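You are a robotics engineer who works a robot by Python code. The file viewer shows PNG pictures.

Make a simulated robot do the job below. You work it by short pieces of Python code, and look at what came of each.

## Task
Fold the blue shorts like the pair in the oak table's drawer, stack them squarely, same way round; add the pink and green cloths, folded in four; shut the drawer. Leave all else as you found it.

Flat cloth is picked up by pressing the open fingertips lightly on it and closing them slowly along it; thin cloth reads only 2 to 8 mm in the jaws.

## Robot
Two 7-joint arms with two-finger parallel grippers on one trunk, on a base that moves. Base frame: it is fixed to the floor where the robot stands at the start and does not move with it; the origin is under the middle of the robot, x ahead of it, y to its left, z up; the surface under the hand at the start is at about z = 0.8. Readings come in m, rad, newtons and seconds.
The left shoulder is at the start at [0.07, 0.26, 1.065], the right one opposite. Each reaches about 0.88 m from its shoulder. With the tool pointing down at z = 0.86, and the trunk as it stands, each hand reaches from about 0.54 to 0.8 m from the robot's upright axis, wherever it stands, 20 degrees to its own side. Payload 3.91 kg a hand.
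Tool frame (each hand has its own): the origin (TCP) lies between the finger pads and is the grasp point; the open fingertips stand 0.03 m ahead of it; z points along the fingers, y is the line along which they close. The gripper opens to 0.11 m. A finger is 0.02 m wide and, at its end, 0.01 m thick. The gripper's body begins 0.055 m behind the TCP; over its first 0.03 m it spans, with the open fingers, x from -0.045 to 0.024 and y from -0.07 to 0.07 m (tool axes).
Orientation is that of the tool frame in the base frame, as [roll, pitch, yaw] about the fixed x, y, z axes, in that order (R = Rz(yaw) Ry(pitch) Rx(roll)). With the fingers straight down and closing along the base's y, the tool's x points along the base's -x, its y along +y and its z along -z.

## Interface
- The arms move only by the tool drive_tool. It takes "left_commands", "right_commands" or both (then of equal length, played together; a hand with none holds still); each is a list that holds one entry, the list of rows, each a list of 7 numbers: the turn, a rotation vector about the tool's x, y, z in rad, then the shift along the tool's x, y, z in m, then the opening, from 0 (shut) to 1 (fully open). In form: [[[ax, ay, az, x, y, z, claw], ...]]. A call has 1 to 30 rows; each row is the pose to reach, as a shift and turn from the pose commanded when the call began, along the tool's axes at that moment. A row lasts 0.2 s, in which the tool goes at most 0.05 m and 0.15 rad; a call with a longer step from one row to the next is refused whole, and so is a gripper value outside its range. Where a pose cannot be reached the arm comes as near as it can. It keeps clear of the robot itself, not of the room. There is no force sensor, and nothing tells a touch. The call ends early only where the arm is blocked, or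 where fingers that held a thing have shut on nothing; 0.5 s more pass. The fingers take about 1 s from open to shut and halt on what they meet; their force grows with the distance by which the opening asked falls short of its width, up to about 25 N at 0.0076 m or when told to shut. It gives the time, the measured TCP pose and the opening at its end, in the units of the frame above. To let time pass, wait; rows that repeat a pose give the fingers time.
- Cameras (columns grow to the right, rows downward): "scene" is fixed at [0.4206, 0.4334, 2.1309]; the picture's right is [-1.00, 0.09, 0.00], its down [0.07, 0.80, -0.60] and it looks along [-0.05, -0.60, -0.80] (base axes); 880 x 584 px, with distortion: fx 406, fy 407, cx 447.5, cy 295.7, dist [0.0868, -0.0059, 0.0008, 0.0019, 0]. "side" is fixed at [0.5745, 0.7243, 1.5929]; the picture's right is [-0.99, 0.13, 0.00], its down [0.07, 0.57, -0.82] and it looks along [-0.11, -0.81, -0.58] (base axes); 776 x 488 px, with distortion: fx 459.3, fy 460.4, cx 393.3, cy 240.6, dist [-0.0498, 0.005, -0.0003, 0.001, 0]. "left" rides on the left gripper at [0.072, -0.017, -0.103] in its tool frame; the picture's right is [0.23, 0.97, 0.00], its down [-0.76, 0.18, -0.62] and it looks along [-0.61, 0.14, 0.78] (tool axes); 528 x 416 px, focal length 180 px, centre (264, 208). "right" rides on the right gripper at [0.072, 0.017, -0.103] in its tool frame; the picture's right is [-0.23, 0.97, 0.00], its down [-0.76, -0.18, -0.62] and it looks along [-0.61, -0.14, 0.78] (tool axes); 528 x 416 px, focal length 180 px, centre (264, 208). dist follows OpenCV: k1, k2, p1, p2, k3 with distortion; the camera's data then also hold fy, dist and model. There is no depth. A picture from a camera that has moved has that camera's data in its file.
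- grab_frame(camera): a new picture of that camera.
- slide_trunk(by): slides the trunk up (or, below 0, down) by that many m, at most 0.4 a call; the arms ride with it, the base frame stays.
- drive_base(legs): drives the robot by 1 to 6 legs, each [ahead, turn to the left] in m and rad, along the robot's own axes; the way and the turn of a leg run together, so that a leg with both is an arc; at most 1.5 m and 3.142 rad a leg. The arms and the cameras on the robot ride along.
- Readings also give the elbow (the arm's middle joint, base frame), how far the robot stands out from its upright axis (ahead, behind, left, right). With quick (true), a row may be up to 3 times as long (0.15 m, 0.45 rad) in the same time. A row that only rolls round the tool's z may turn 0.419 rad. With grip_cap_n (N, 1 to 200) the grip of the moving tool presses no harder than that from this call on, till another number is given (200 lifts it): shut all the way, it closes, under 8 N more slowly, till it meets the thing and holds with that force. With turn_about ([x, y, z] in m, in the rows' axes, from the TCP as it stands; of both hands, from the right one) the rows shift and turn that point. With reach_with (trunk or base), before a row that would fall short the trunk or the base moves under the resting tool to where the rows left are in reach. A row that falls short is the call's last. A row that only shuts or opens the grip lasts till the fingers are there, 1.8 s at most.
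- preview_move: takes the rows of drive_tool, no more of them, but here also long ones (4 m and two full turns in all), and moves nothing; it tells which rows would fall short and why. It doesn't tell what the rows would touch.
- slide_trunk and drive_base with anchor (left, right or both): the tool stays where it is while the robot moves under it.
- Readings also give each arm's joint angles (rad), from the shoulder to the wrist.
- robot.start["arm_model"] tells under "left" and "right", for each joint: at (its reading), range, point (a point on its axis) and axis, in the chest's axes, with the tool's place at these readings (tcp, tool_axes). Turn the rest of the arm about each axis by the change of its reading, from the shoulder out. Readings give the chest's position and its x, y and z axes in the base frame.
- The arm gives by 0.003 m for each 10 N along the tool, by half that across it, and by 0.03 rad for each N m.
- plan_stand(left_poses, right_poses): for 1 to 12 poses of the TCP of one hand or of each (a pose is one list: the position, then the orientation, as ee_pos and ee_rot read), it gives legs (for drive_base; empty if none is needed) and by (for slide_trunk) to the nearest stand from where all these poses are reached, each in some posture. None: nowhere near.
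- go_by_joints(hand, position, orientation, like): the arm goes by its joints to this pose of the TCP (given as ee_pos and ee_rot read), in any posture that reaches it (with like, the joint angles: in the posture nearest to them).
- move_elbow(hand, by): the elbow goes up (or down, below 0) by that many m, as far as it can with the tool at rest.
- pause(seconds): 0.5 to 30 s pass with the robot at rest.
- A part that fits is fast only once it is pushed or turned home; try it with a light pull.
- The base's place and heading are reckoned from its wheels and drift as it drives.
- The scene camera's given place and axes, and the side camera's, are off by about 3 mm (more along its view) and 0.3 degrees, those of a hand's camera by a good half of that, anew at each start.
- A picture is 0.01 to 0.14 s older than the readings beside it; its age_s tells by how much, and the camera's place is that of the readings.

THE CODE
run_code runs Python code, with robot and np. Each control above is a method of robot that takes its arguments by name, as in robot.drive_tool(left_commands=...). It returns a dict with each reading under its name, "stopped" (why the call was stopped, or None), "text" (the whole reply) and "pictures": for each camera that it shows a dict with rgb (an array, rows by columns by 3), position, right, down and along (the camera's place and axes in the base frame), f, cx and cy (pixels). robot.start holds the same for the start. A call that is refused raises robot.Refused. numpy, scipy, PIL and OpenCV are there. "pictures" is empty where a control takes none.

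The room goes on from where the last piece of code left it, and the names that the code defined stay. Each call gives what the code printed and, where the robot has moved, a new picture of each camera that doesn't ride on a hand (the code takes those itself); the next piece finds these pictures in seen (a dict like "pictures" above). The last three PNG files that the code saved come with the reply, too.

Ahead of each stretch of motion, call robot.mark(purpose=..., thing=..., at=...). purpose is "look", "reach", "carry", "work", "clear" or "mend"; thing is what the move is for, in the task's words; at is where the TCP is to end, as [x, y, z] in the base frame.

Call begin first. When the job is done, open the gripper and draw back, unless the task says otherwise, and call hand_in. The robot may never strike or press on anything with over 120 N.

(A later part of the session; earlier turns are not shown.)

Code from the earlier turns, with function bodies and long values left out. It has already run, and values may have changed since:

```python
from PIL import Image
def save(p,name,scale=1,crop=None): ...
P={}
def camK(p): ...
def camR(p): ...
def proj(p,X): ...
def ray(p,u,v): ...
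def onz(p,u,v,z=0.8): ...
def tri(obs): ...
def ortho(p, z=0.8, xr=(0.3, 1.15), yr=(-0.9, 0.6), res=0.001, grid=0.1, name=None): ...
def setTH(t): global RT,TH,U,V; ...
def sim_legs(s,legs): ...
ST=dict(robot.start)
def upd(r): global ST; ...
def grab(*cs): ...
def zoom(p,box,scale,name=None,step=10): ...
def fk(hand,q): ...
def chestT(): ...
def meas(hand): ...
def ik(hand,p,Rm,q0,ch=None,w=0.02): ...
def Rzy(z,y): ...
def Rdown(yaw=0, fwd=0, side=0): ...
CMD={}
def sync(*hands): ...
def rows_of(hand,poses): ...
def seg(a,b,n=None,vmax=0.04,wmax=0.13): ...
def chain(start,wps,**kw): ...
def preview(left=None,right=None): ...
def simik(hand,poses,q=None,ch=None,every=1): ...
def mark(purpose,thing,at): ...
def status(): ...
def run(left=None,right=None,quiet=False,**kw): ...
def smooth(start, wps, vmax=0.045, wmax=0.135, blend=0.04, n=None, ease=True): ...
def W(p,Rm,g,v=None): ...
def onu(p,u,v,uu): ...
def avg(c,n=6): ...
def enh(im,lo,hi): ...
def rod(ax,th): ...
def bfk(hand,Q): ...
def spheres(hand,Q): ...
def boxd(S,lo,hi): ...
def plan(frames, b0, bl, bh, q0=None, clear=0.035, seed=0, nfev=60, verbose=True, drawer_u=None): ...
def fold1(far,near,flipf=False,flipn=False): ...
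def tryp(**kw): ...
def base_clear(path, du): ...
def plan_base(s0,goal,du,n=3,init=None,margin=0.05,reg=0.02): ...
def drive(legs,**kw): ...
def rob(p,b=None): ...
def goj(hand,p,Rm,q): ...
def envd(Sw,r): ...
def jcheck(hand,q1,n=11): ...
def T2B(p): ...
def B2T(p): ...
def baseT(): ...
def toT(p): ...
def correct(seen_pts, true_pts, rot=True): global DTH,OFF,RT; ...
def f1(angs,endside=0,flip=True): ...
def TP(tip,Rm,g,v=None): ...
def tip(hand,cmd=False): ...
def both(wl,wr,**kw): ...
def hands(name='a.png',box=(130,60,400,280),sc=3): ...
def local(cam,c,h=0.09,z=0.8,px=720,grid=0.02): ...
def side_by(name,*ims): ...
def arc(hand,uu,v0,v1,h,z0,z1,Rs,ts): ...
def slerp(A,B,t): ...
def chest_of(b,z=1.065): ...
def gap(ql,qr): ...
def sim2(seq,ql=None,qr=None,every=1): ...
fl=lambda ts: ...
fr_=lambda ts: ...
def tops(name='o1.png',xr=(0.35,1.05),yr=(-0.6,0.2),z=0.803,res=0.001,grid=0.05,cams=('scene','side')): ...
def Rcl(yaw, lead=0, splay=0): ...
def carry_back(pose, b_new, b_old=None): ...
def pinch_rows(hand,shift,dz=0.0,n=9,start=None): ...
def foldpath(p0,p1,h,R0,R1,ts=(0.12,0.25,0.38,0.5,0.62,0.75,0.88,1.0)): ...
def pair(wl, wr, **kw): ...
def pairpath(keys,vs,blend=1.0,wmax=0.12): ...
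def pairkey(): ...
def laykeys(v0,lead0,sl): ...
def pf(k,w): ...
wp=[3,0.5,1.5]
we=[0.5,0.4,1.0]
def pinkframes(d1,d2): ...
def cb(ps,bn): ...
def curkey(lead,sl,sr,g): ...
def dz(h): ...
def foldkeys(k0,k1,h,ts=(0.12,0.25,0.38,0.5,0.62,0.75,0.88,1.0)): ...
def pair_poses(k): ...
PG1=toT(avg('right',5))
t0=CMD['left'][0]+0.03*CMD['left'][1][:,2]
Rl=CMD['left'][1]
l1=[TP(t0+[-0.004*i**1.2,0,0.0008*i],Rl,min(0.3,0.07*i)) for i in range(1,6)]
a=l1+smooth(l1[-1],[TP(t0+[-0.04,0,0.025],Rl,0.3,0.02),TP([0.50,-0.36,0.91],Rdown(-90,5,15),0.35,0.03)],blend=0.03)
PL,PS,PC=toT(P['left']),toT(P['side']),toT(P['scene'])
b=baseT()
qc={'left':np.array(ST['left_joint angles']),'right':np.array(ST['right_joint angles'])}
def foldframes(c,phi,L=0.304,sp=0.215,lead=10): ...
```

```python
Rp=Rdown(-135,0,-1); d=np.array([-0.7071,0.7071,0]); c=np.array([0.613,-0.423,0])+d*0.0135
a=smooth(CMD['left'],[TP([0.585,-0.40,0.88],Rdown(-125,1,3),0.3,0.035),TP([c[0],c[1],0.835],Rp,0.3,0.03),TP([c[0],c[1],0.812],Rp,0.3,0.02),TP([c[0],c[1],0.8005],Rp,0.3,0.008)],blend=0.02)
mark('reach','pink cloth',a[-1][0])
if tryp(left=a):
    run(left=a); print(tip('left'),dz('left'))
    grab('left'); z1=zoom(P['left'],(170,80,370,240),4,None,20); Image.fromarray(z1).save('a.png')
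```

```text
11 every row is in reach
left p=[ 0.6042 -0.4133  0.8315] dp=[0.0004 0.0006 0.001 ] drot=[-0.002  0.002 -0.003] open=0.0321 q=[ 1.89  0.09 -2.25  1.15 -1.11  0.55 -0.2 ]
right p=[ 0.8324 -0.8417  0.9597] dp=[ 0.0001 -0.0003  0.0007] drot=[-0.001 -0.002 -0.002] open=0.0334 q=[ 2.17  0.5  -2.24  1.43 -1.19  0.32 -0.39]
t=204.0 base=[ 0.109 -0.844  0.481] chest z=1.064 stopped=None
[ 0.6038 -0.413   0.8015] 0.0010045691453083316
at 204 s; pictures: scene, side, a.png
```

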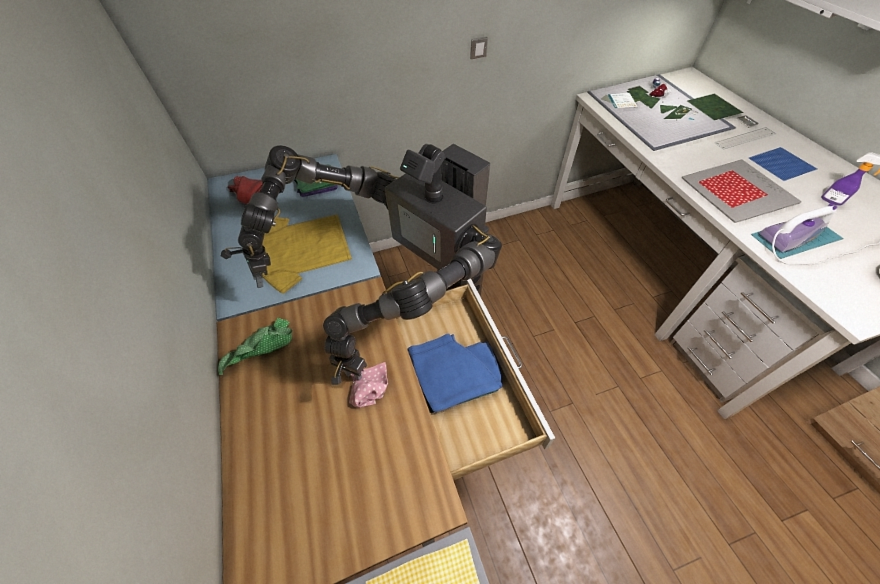

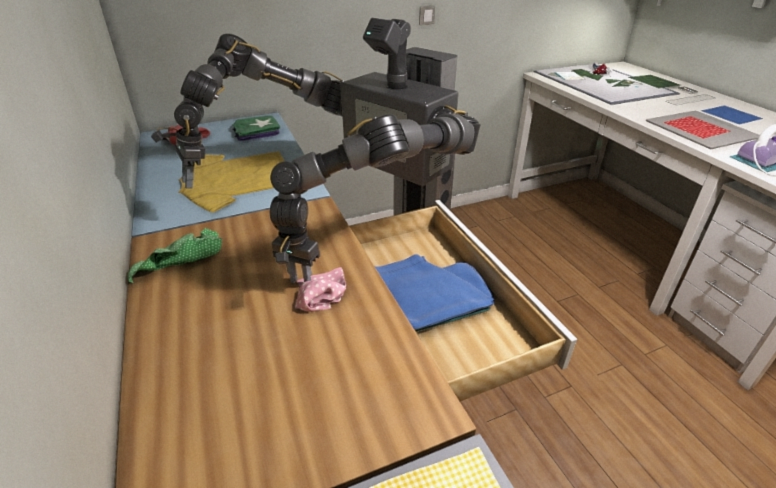

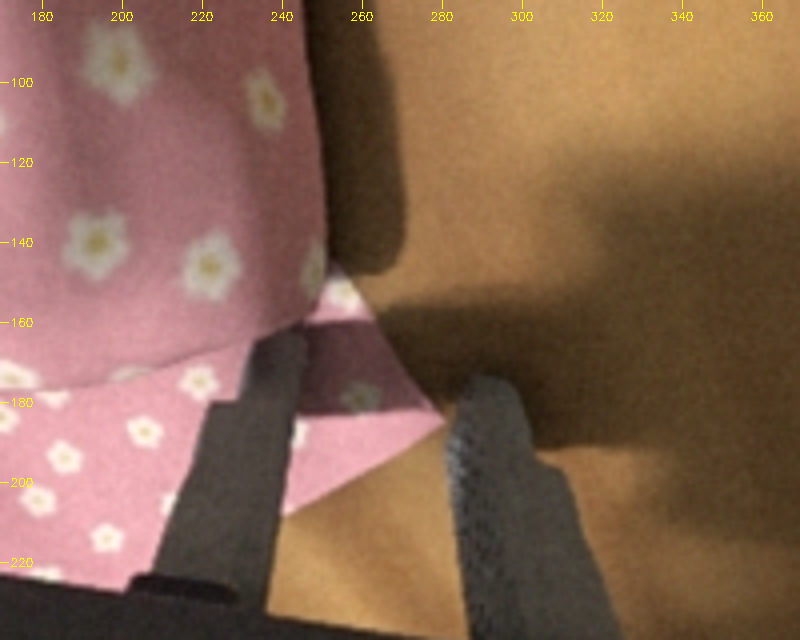

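```python
a=pinch_rows('left',d*0.33*0.033,dz=-0.0012,n=6)
run(left=a); print(tip('left'),dz('left'))
if ST['left_opening']>0.0008 if 'left_opening' in ST else meas('left')[2]>0.0008:
    Rh=Rdown(-45,40,35)
    a=smooth(CMD['left'],[TP([0.598,-0.405,0.86],Rdown(-128,3,2),0,0.025),TP([0.58,-0.40,1.02],Rdown(-85,20,18),0,0.04),TP([0.59,-0.47,1.21],Rh,0,0.04)],blend=0.04)
    mark('mend','pink cloth',a[-1][0])
    if tryp(left=a):
        run(left=a); print(tip('left'))
        grab('left','right')
        Image.fromarray(np.hstack([P['left']['rgb'],P['right']['rgb']])).save('a.png')
print([k for k in ST if 'left' in k])
```

```text
left p=[ 0.5971 -0.4069  0.8315] dp=[ 0.001  -0.0008  0.0022] drot=[-0.001 -0.004 -0.004] open=0.0017 q=[ 1.9   0.13 -2.24  1.19 -1.1   0.52 -0.19]
right p=[ 0.8323 -0.8421  0.9596] dp=[-0.     -0.0007  0.0006] drot=[-0.001 -0.002 -0.003] open=0.0334 q=[ 2.17  0.5  -2.24  1.43 -1.19  0.32 -0.39]
t=205.6 base=[ 0.109 -0.844  0.481] chest z=1.064 stopped=None
[ 0.5969 -0.4066  0.8015] 0.0022045691453083105
18 every row is in reach
left p=[ 0.5671 -0.4697  1.2284] dp=[ 0.0004  0.0013 -0.0004] drot=[-0.002  0.005 -0.   ] open=0.0017 q=[ 2.4   0.5  -1.61  1.72 -1.21  0.1   1.92]
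right p=[ 0.8326 -0.8411  0.9593] dp=[0.0002 0.0002 0.0003] drot=[-0.001 -0.    -0.002] open=0.0334 q=[ 2.17  0.5  -2.24  1.43 -1.19  0.32 -0.39]
t=209.7 base=[ 0.109 -0.844  0.481] chest z=1.065 stopped=None
[ 0.5903 -0.4687  1.2094]
['left_ee_pos', 'left_ee_rot', 'left_opening', 'left_joint angles', 'left_elbow', "left joints allow a turn about the tool's z of", 'trunk travel left (down, up)']
at 210 s; pictures: scene, side, a.png
```

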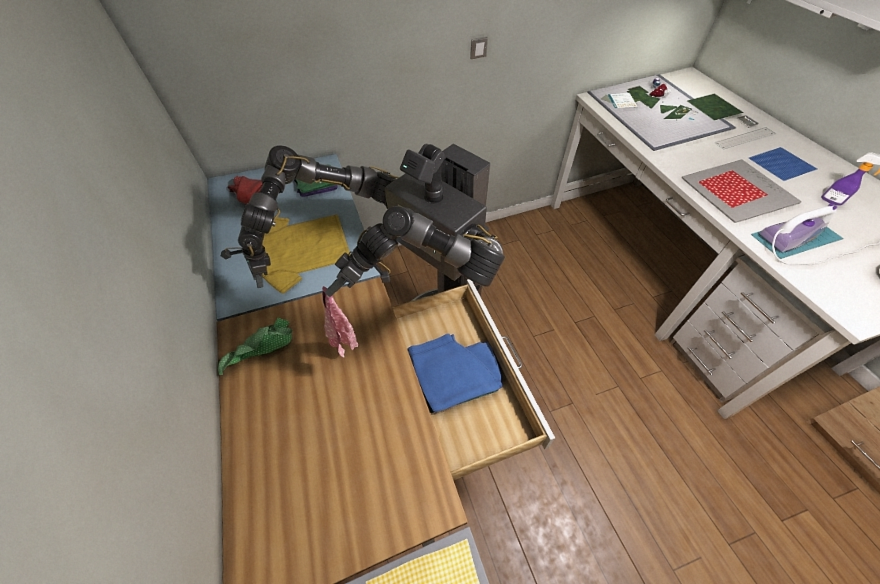

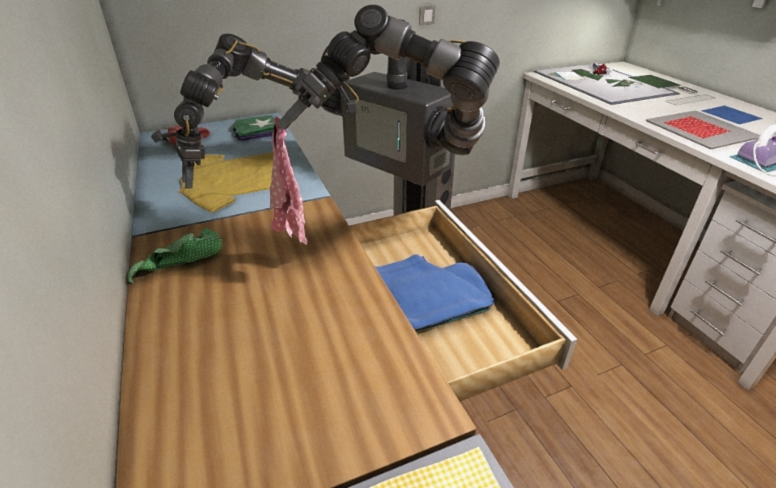

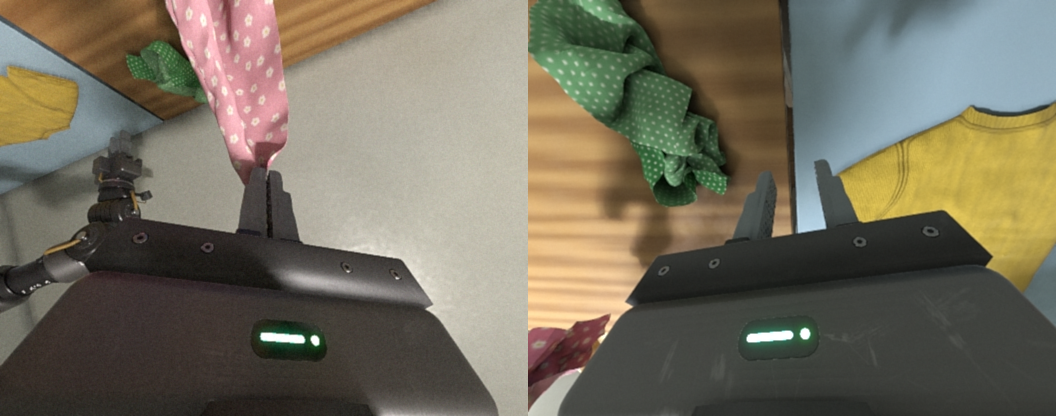

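```python
for c in ('left','right','side','scene'): P[c]=avg(c,5)
A=enh(zoom(P['side'],(255,115,325,255),7,None,10),0,230); B=enh(zoom(P['scene'],(310,280,370,365),11,None,10),0,230); C=enh(zoom(P['right'],(0,290,110,410),6,None,20),0,200)
pad=lambda im,h:np.vstack([im,np.zeros((h-im.shape[0],im.shape[1],3),np.uint8)]) if im.shape[0]<h else im[:h]
Image.fromarray(np.hstack([pad(A,980),pad(B,980),pad(C,980)])).save('a.png')
```

```text
at 212 s; pictures: a.png
```

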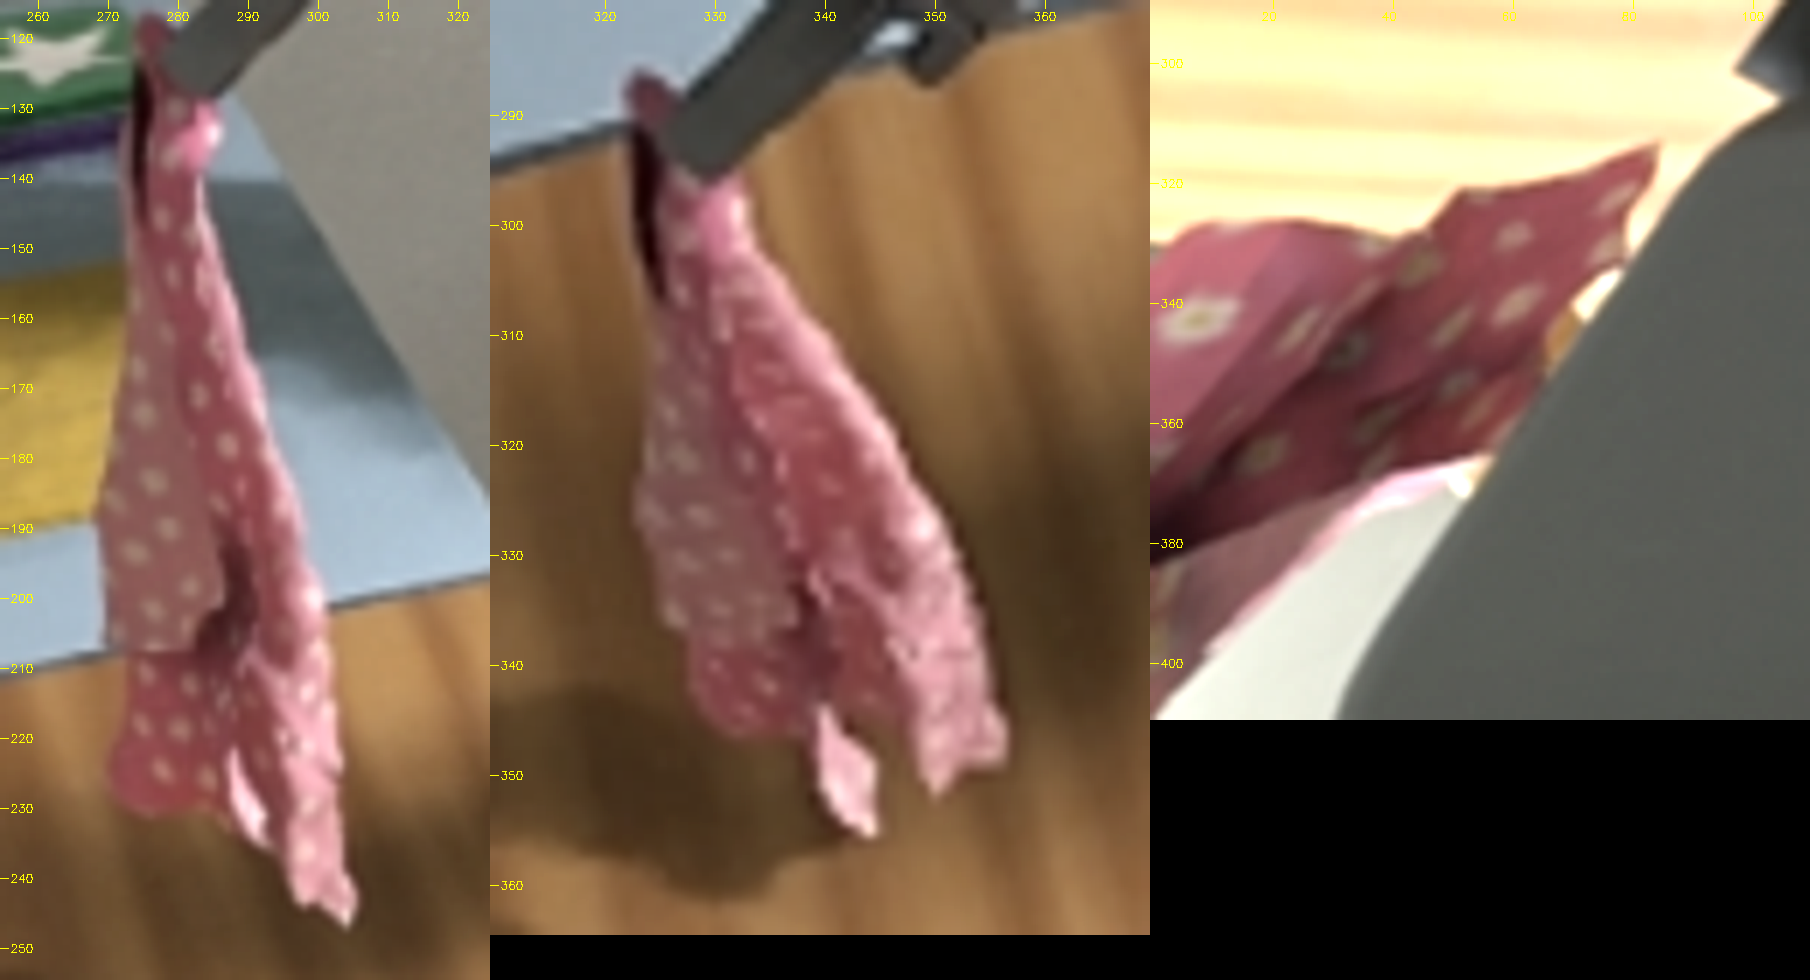

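```python
r=upd(robot.pause(seconds=3))
def frames(c,n): return [robot.grab_frame(camera=c)['pictures'][c] for i in range(n)]
F=frames('side',4)
Image.fromarray(np.hstack([enh(zoom(f,(255,115,320,255),7,None,10),0,230) for f in F])).save('a.png')
```

```text
at 215 s; pictures: scene, side, a.png
```

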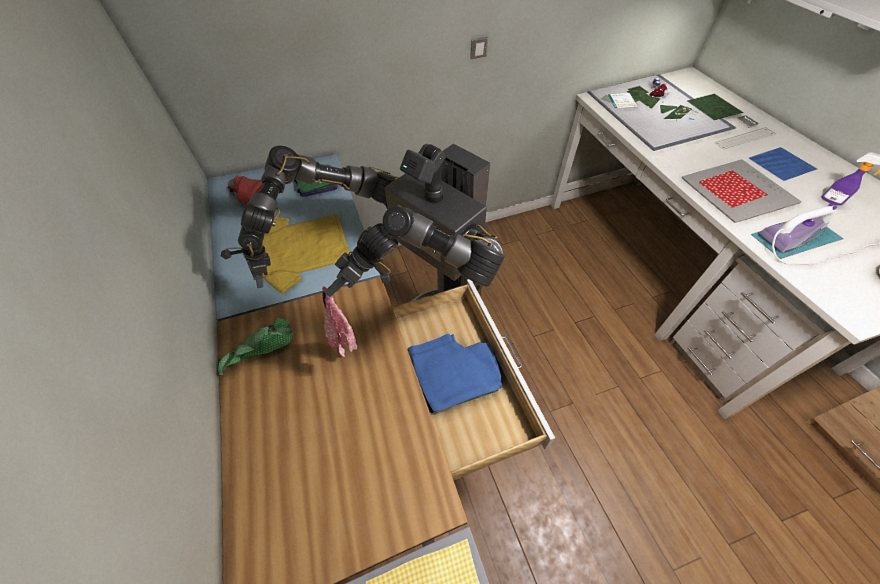

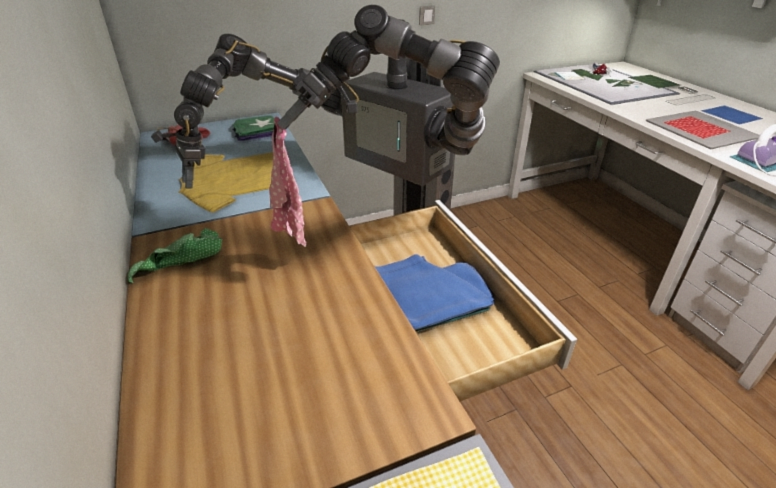

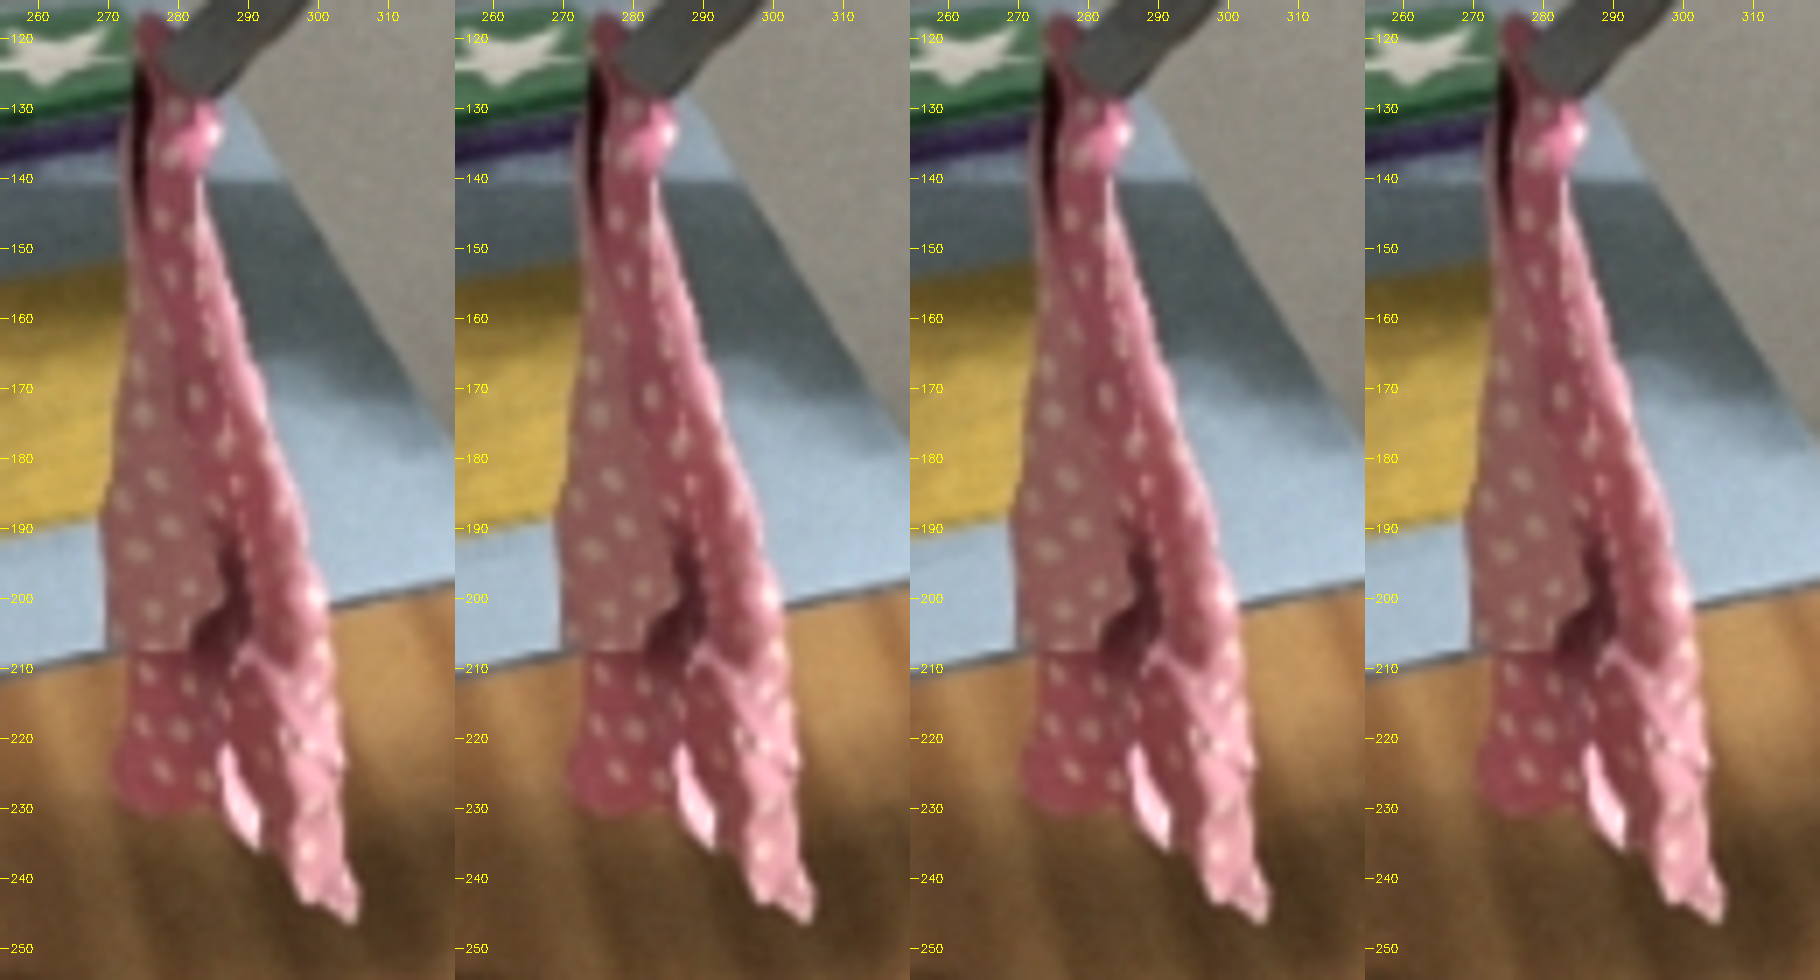

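```python
for c in ('left','right','side','scene'): P[c]=avg(c,6)
PL,PS,PC,PR=[toT(P[c]) for c in ('left','side','scene','right')]
t0=tip('left')
def epi(pa,uv,pb,zs):
    for z in zs:
        X=np.array(onz(pa,*uv,z)).ravel(); print('   ',np.round(X,3),'d %.3f'%np.linalg.norm(X-t0),[np.round(proj(q,X)[0],1).tolist() for q in pb])
for nm,uv in dict(c2=(286,200.5),fl=(270,208),br=(291,236),low=(304.5,246),low2=(298,243),mid=(289,209),rnd=(275,230)).items():
    print(nm); epi(PS,uv,[PC,PR],(0.85,0.88,0.91,0.94,0.97,1.0,1.03))
A=enh(zoom(P['side'],(260,160,315,255),10,None,10),0,230); B=enh(zoom(P['scene'],(315,305,365,362),16,None,10),0,230)
Image.fromarray(np.hstack([pad(A,950),pad(B,950)])).save('a.png')
```

```text
c2
    [ 0.568 -0.76   0.85 ] d 0.463 [[341.5, 290.7], [231.6, 312.0]]
    [ 0.575 -0.708  0.88 ] d 0.407 [[340.8, 296.7], [197.3, 324.7]]
    [ 0.582 -0.655  0.91 ] d 0.353 [[340.1, 303.2], [156.6, 339.7]]
    [ 0.59  -0.602  0.94 ] d 0.301 [[339.3, 310.1], [107.6, 357.9]]
    [ 0.597 -0.55   0.97 ] d 0.253 [[338.5, 317.7], [47.3, 380.2]]
    [ 0.604 -0.497  1.   ] d 0.212 [[337.6, 325.8], [-28.5, 408.3]]
    [ 0.611 -0.444  1.03 ] d 0.182 [[336.5, 334.6], [-126.9, 444.7]]
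fl
    [ 0.624 -0.734  0.85 ] d 0.448 [[328.4, 299.8], [213.1, 289.9]]
    [ 0.629 -0.683  0.88 ] d 0.395 [[327.8, 305.8], [175.7, 302.5]]
    [ 0.634 -0.631  0.91 ] d 0.343 [[327.2, 312.4], [131.0, 317.5]]
    [ 0.639 -0.579  0.94 ] d 0.295 [[326.5, 319.4], [76.8, 335.7]]
    [ 0.644 -0.528  0.97 ] d 0.252 [[325.7, 326.9], [9.6, 358.3]]
    [ 0.649 -0.476  1.   ] d 0.218 [[324.9, 335.2], [-75.9, 387.1]]
    [ 0.654 -0.424  1.03 ] d 0.196 [[324.0, 344.1], [-188.3, 424.9]]
br
    [ 0.597 -0.556  0.85 ] d 0.370 [[345.0, 334.5], [123.7, 299.4]]
    [ 0.603 -0.512  0.88 ] d 0.333 [[344.3, 340.7], [85.2, 311.5]]
    [ 0.609 -0.467  0.91 ] d 0.300 [[343.4, 347.4], [39.7, 325.8]]
    [ 0.615 -0.423  0.94 ] d 0.275 [[342.5, 354.6], [-15.2, 343.0]]
    [ 0.621 -0.379  0.97 ] d 0.258 [[341.6, 362.3], [-82.5, 364.2]]
    [ 0.628 -0.334  1.   ] d 0.252 [[340.5, 370.7], [-167.1, 390.8]]
    [ 0.634 -0.29   1.03 ] d 0.257 [[339.3, 379.9], [-276.7, 425.2]]
low
    [ 0.573 -0.494  0.85 ] d 0.361 [[355.3, 346.5], [98.1, 307.6]]
    [ 0.581 -0.452  0.88 ] d 0.330 [[354.5, 352.8], [60.3, 319.5]]
    [ 0.588 -0.41   0.91 ] d 0.305 [[353.5, 359.5], [15.5, 333.5]]
    [ 0.595 -0.368  0.94 ] d 0.288 [[352.5, 366.8], [-38.1, 350.4]]
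    [ 0.602 -0.326  0.97 ] d 0.279 [[351.4, 374.6], [-103.6, 371.0]]
    [ 0.609 -0.284  1.   ] d 0.280 [[350.3, 383.0], [-185.4, 396.7]]
    [ 0.616 -0.242  1.03 ] d 0.290 [[349.0, 392.2], [-290.5, 429.7]]
low2
    [ 0.587 -0.515  0.85 ] d 0.362 [[350.4, 342.9], [105.4, 303.0]]
    [ 0.593 -0.472  0.88 ] d 0.329 [[349.5, 349.1], [67.0, 314.9]]
    [ 0.6   -0.429  0.91 ] d 0.302 [[348.7, 355.9], [21.7, 329.1]]
    [ 0.606 -0.386  0.94 ] d 0.282 [[347.7, 363.1], [-32.8, 346.1]]
    [ 0.613 -0.344  0.97 ] d 0.271 [[346.7, 370.9], [-99.6, 366.9]]
    [ 0.619 -0.301  1.   ] d 0.270 [[345.5, 379.3], [-183.2, 393.0]]
    [ 0.626 -0.258  1.03 ] d 0.279 [[344.3, 388.5], [-290.9, 426.6]]
mid
    [ 0.57  -0.705  0.85 ] d 0.430 [[343.9, 301.6], [202.5, 310.5]]
    [ 0.578 -0.654  0.88 ] d 0.378 [[343.2, 307.6], [167.4, 323.1]]
    [ 0.585 -0.604  0.91 ] d 0.329 [[342.4, 314.1], [125.7, 337.9]]
    [ 0.592 -0.553  0.94 ] d 0.282 [[341.6, 321.2], [75.5, 355.8]]
    [ 0.599 -0.503  0.97 ] d 0.242 [[340.7, 328.7], [13.8, 377.7]]
    [ 0.606 -0.453  1.   ] d 0.211 [[339.7, 336.9], [-63.6, 405.3]]
    [ 0.613 -0.402  1.03 ] d 0.193 [[338.7, 345.9], [-163.8, 441.0]]
rnd
    [ 0.634 -0.605  0.85 ] d 0.387 [[332.5, 327.0], [141.8, 285.4]]
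    [ 0.638 -0.558  0.88 ] d 0.345 [[331.8, 333.2], [102.0, 297.5]]
    [ 0.643 -0.512  0.91 ] d 0.307 [[331.1, 339.8], [54.5, 312.0]]
    [ 0.647 -0.466  0.94 ] d 0.275 [[330.3, 347.0], [-3.1, 329.6]]
    [ 0.652 -0.419  0.97 ] d 0.252 [[329.4, 354.7], [-74.2, 351.3]]
    [ 0.656 -0.373  1.   ] d 0.240 [[328.5, 363.0], [-164.5, 378.8]]
    [ 0.661 -0.326  1.03 ] d 0.240 [[327.5, 372.1], [-282.7, 414.9]]
at 215 s; pictures: a.png
```

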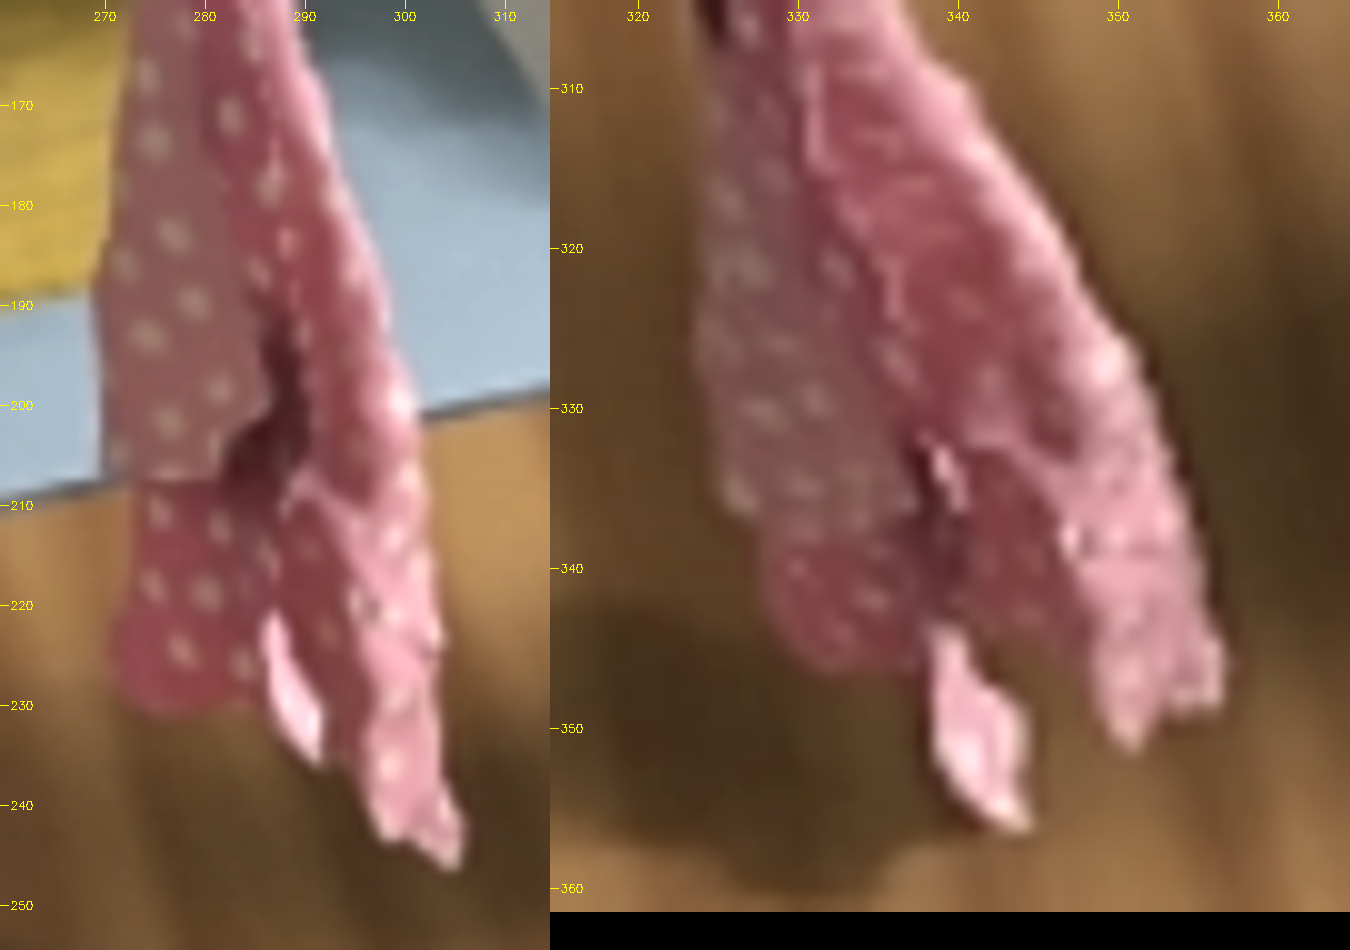

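```python
wl=[TP([0.68,-0.52,1.205],Rdown(-65,40,35),0,0.03),TP([0.765,-0.555,1.175],Rdown(-85,38,35),0,0.03),TP([0.735,-0.54,1.09],Rdown(-83,35,33),0,0.03),TP([0.62,-0.47,0.95],Rdown(-75,32,25),0,0.035),TP([0.47,-0.385,0.87],Rdown(-65,28,12),0,0.035)]
L=smooth(CMD['left'],wl,blend=0.05); print(len(L))
wr=[TP([0.78,-0.72,0.95],Rdown(145,0,-12),0.3),TP([0.72,-0.56,0.91],Rdown(100,18,-3),0.3)]
rr=smooth(CMD['right'],wr,blend=0.04); print(len(rr))
Rr=[CMD['right']]*(len(L)-len(rr)+2)+rr; L+= [L[-1]]*2
ok=tryp(left=L,right=Rr)
if ok:
    mark('mend','pink cloth',L[-1][0]); run(left=L,right=Rr)
    grab('left','right'); Image.fromarray(np.hstack([zoom(P['left'],(64,0,464,300),2,None,40),zoom(P['right'],(64,0,464,300),2,None,40)])).save('a.png')
    tops('o1.png',xr=(0.42,0.86),yr=(-0.70,-0.26),z=0.805,res=0.0006)
```

```text
23
15
25 every row is in reach
left p=[ 0.4589 -0.3751  0.8953] dp=[ 0.0004  0.     -0.0006] drot=[ 0.002 -0.004  0.002] open=0.0017 q=[ 1.92  0.93 -1.88  1.96 -0.93  0.25  1.13]
right p=[ 0.7203 -0.5692  0.9379] dp=[ 0.0003  0.0001 -0.0006] drot=[-0.003  0.003 -0.003] open=0.0334 q=[ 1.87  0.06 -1.78  0.96 -1.26  0.41  1.31]
t=220.4 base=[ 0.109 -0.844  0.481] chest z=1.065 stopped=None
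at 220 s; pictures: scene, side, a.png, o1.png
```

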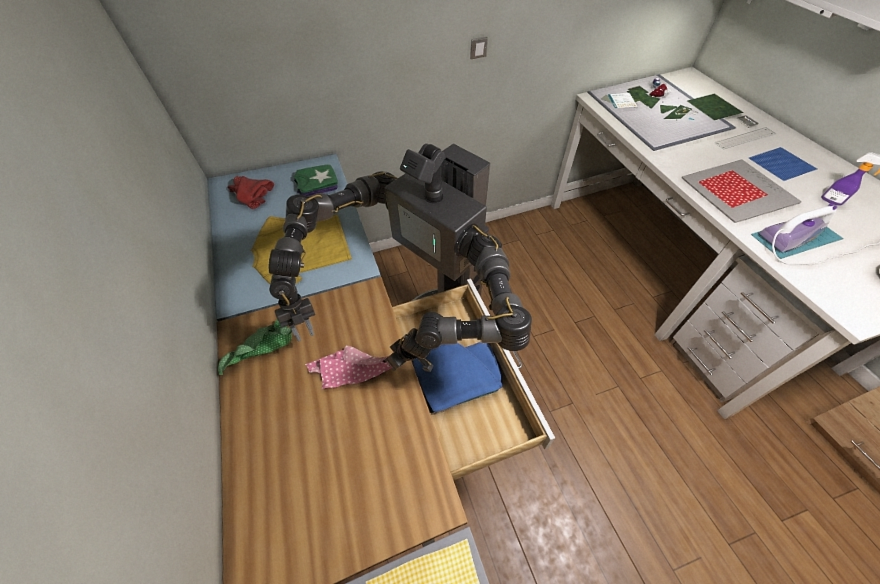

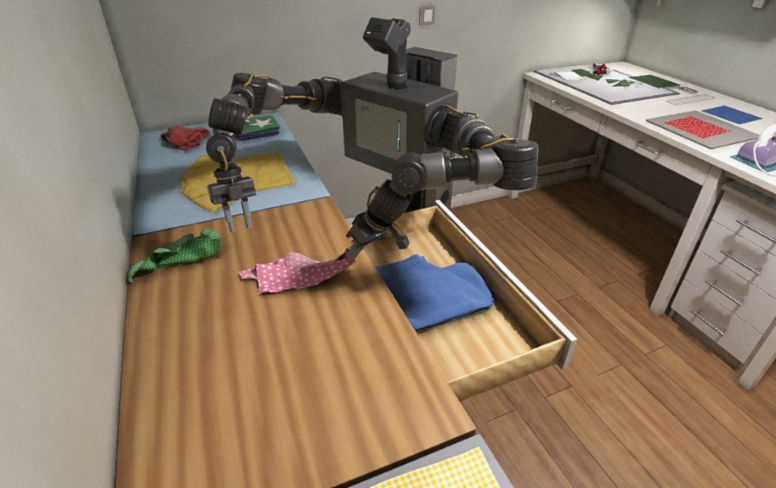

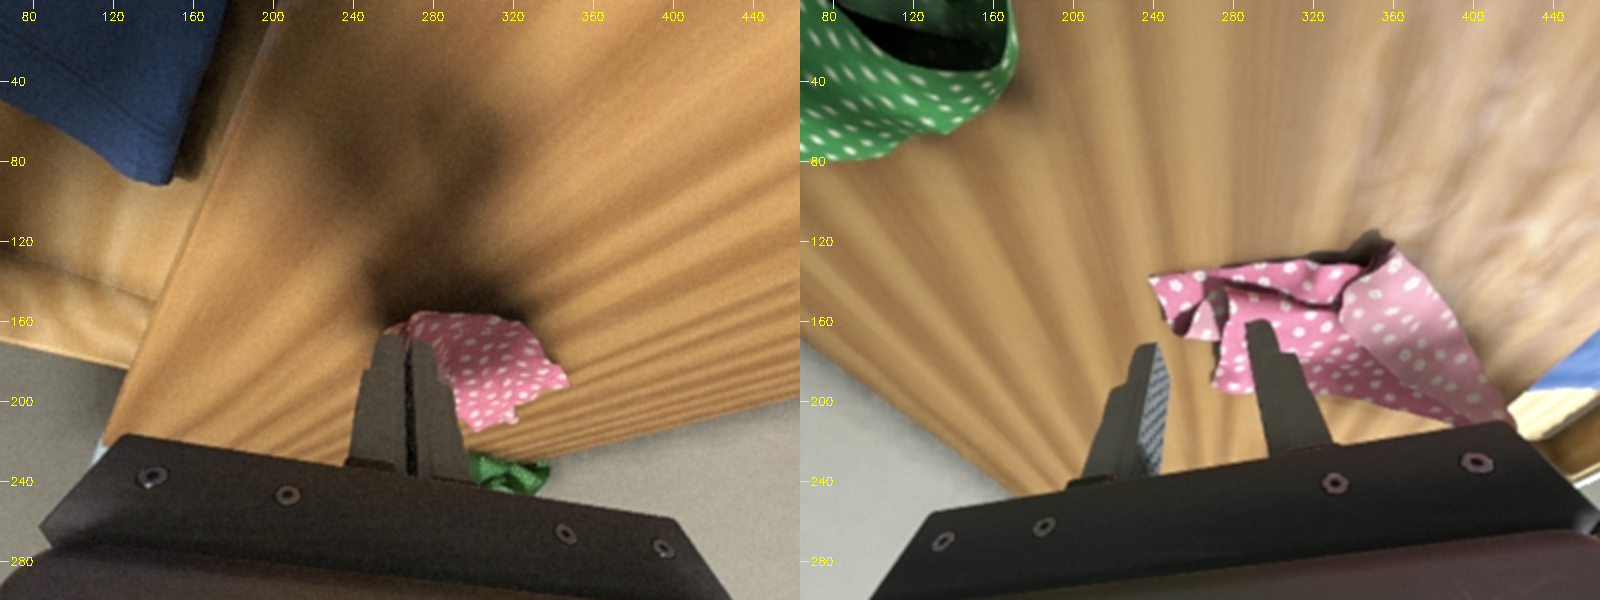

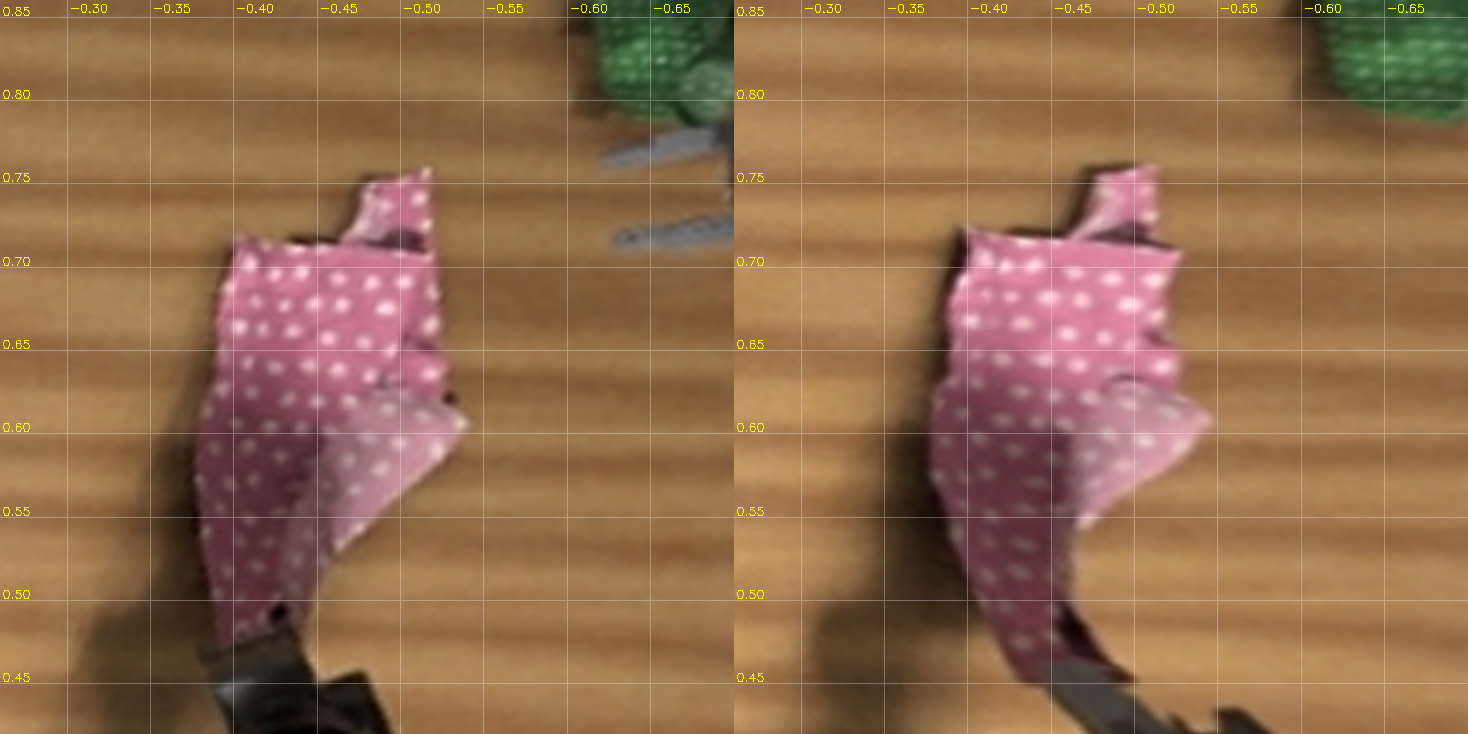

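```python
PR=toT(avg('right',3)); print(onz(PR,269,192,0.803))
def corner_pinch(hand,tipxy,bis,Rp,op=0.034,out=0.003,pre=(),z=0.8005):
    d=np.array([np.cos(np.radians(bis)),np.sin(np.radians(bis)),0]); c=np.r_[tipxy,0]+d*(op/2-out); g=op/0.11
    ez=0.0095*abs(Rp[2,0])
    a=smooth(CMD[hand],list(pre)+[TP([c[0],c[1],z+ez+0.035],Rp,g,0.03),TP([c[0],c[1],z+ez+0.012],Rp,g,0.02),TP([c[0],c[1],z+ez],Rp,g,0.008)],blend=0.02)
    return a,d
for fw,sd in ((12,1),(20,1),(28,1)):
    a,d=corner_pinch('right',[0.717,-0.403],217,Rdown(122,fw,sd)); print(fw,tryp(right=a))
```

```text
[ 0.7193 -0.4081  0.803 ]
10 right hand would fall short: row 4, 5, 6, 7, 8, 9, 10 (row 4: joint 3 at its end (1 is at the shoulder); short by 0.009 m and 0.017 rad; no clear posture reaches the last pose from here; it does with the base 0.2 m ahead and 0.0 to the left; with reach_with the robot looks for a place from which the rows are in reach)
12 False
10 right hand would fall short: row 5, 6, 7, 8, 9, 10 (row 5: joint 3 at its end (1 is at the shoulder); short by 0.021 m and 0.052 rad; no clear posture reaches the last pose from here; it does with the base 0.1 m ahead and 0.0 to the left; with reach_with the robot looks for a place from which the rows are in reach)
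20 False
9 right hand would fall short: row 5, 6, 7, 8, 9 (row 5: joint 3 at its end (1 is at the shoulder); short by 0.018 m and 0.052 rad; no clear posture reaches the last pose from here; it does with the base 0.1 m ahead and 0.0 to the left; it does with the tool turned by [0.332, -0.314, -0.244] rad about the base axes; with reach_with the robot looks for a place from which the rows are in reach)
28 False
at 220 s; pictures: scene, side
```

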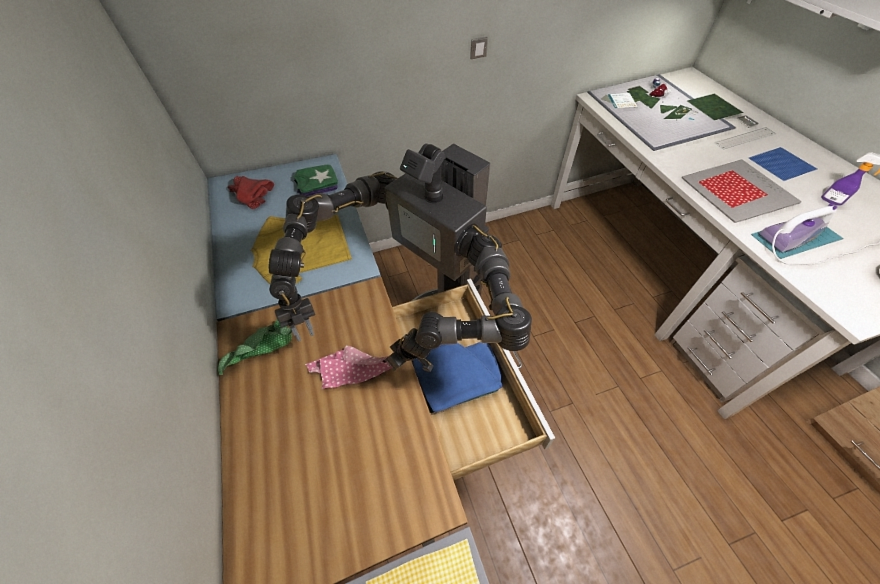

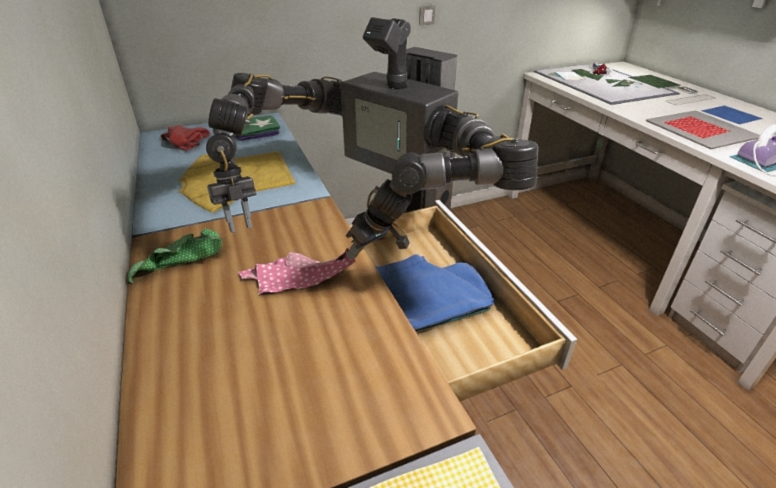

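```python
for yw,fw,sd in ((105,28,0),(105,35,0),(95,28,0),(95,35,0),(112,35,0)):
    a,d=corner_pinch('right',[0.718,-0.406],yw+90,Rdown(yw,fw,sd)); print(yw,fw,tryp(right=a))
```

```text
9 right hand would fall short: row 6, 7, 8, 9 (row 6: joint 3 at its end (1 is at the shoulder); short by 0.006 m and 0.0 rad; the last pose is in reach with the trunk moved by -0.05 m; with reach_with the robot looks for a place from which the rows are in reach)
105 28 False
9 every row is in reach
105 35 True
10 every row is in reach
95 28 True
9 every row is in reach
95 35 True
9 right hand would fall short: row 7, 8, 9 (row 7: joint 3 at its end (1 is at the shoulder); short by 0.01 m and 0.0 rad; the last pose is in reach with the trunk moved by -0.05 m; with reach_with the robot looks for a place from which the rows are in reach)
112 35 False
at 220 s; pictures: scene, side
```

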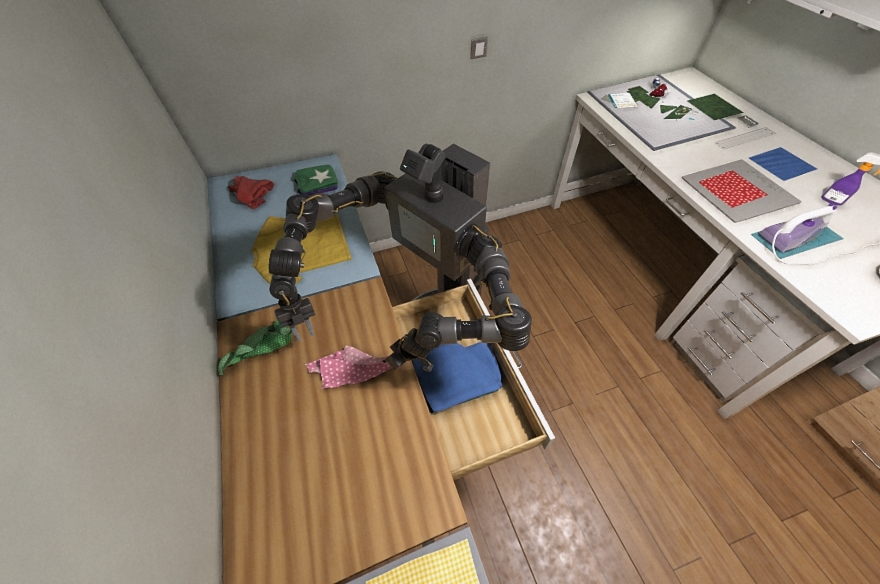

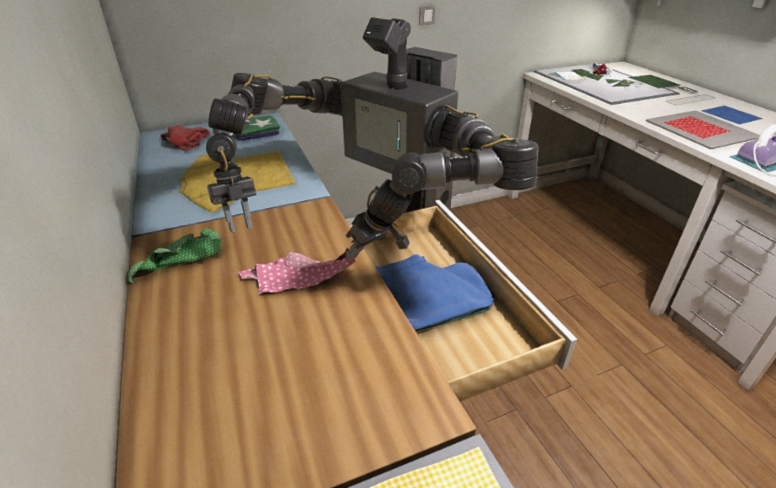

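```python
a,d=corner_pinch('right',[0.718,-0.404],192,Rdown(102,32,1),op=0.035)
mark('reach','pink cloth',a[-1][0])
if tryp(right=a):
    run(right=a); print(tip('right'),dz('right'))
    grab('right','side'); Image.fromarray(np.hstack([zoom(P['right'],(170,80,370,240),4,None,20),zoom(P['side'],(230,245,310,309),10,None,20)])).save('a.png')
```

```text
10 every row is in reach
left p=[ 0.4587 -0.3749  0.8952] dp=[ 0.0002  0.0003 -0.0007] drot=[ 0.001 -0.005  0.002] open=0.0017 q=[ 1.92  0.93 -1.88  1.96 -0.92  0.24  1.13]
right p=[ 0.7076 -0.4223  0.8316] dp=[-0.      0.0001  0.0006] drot=[-0.004  0.001  0.002] open=0.0334 q=[ 1.58 -0.34 -2.48  0.28 -0.31  0.98  1.8 ]
t=222.7 base=[ 0.109 -0.844  0.481] chest z=1.066 stopped=None
[ 0.7037 -0.407   0.8061] 0.000628198960071491
at 223 s; pictures: scene, side, a.png
```

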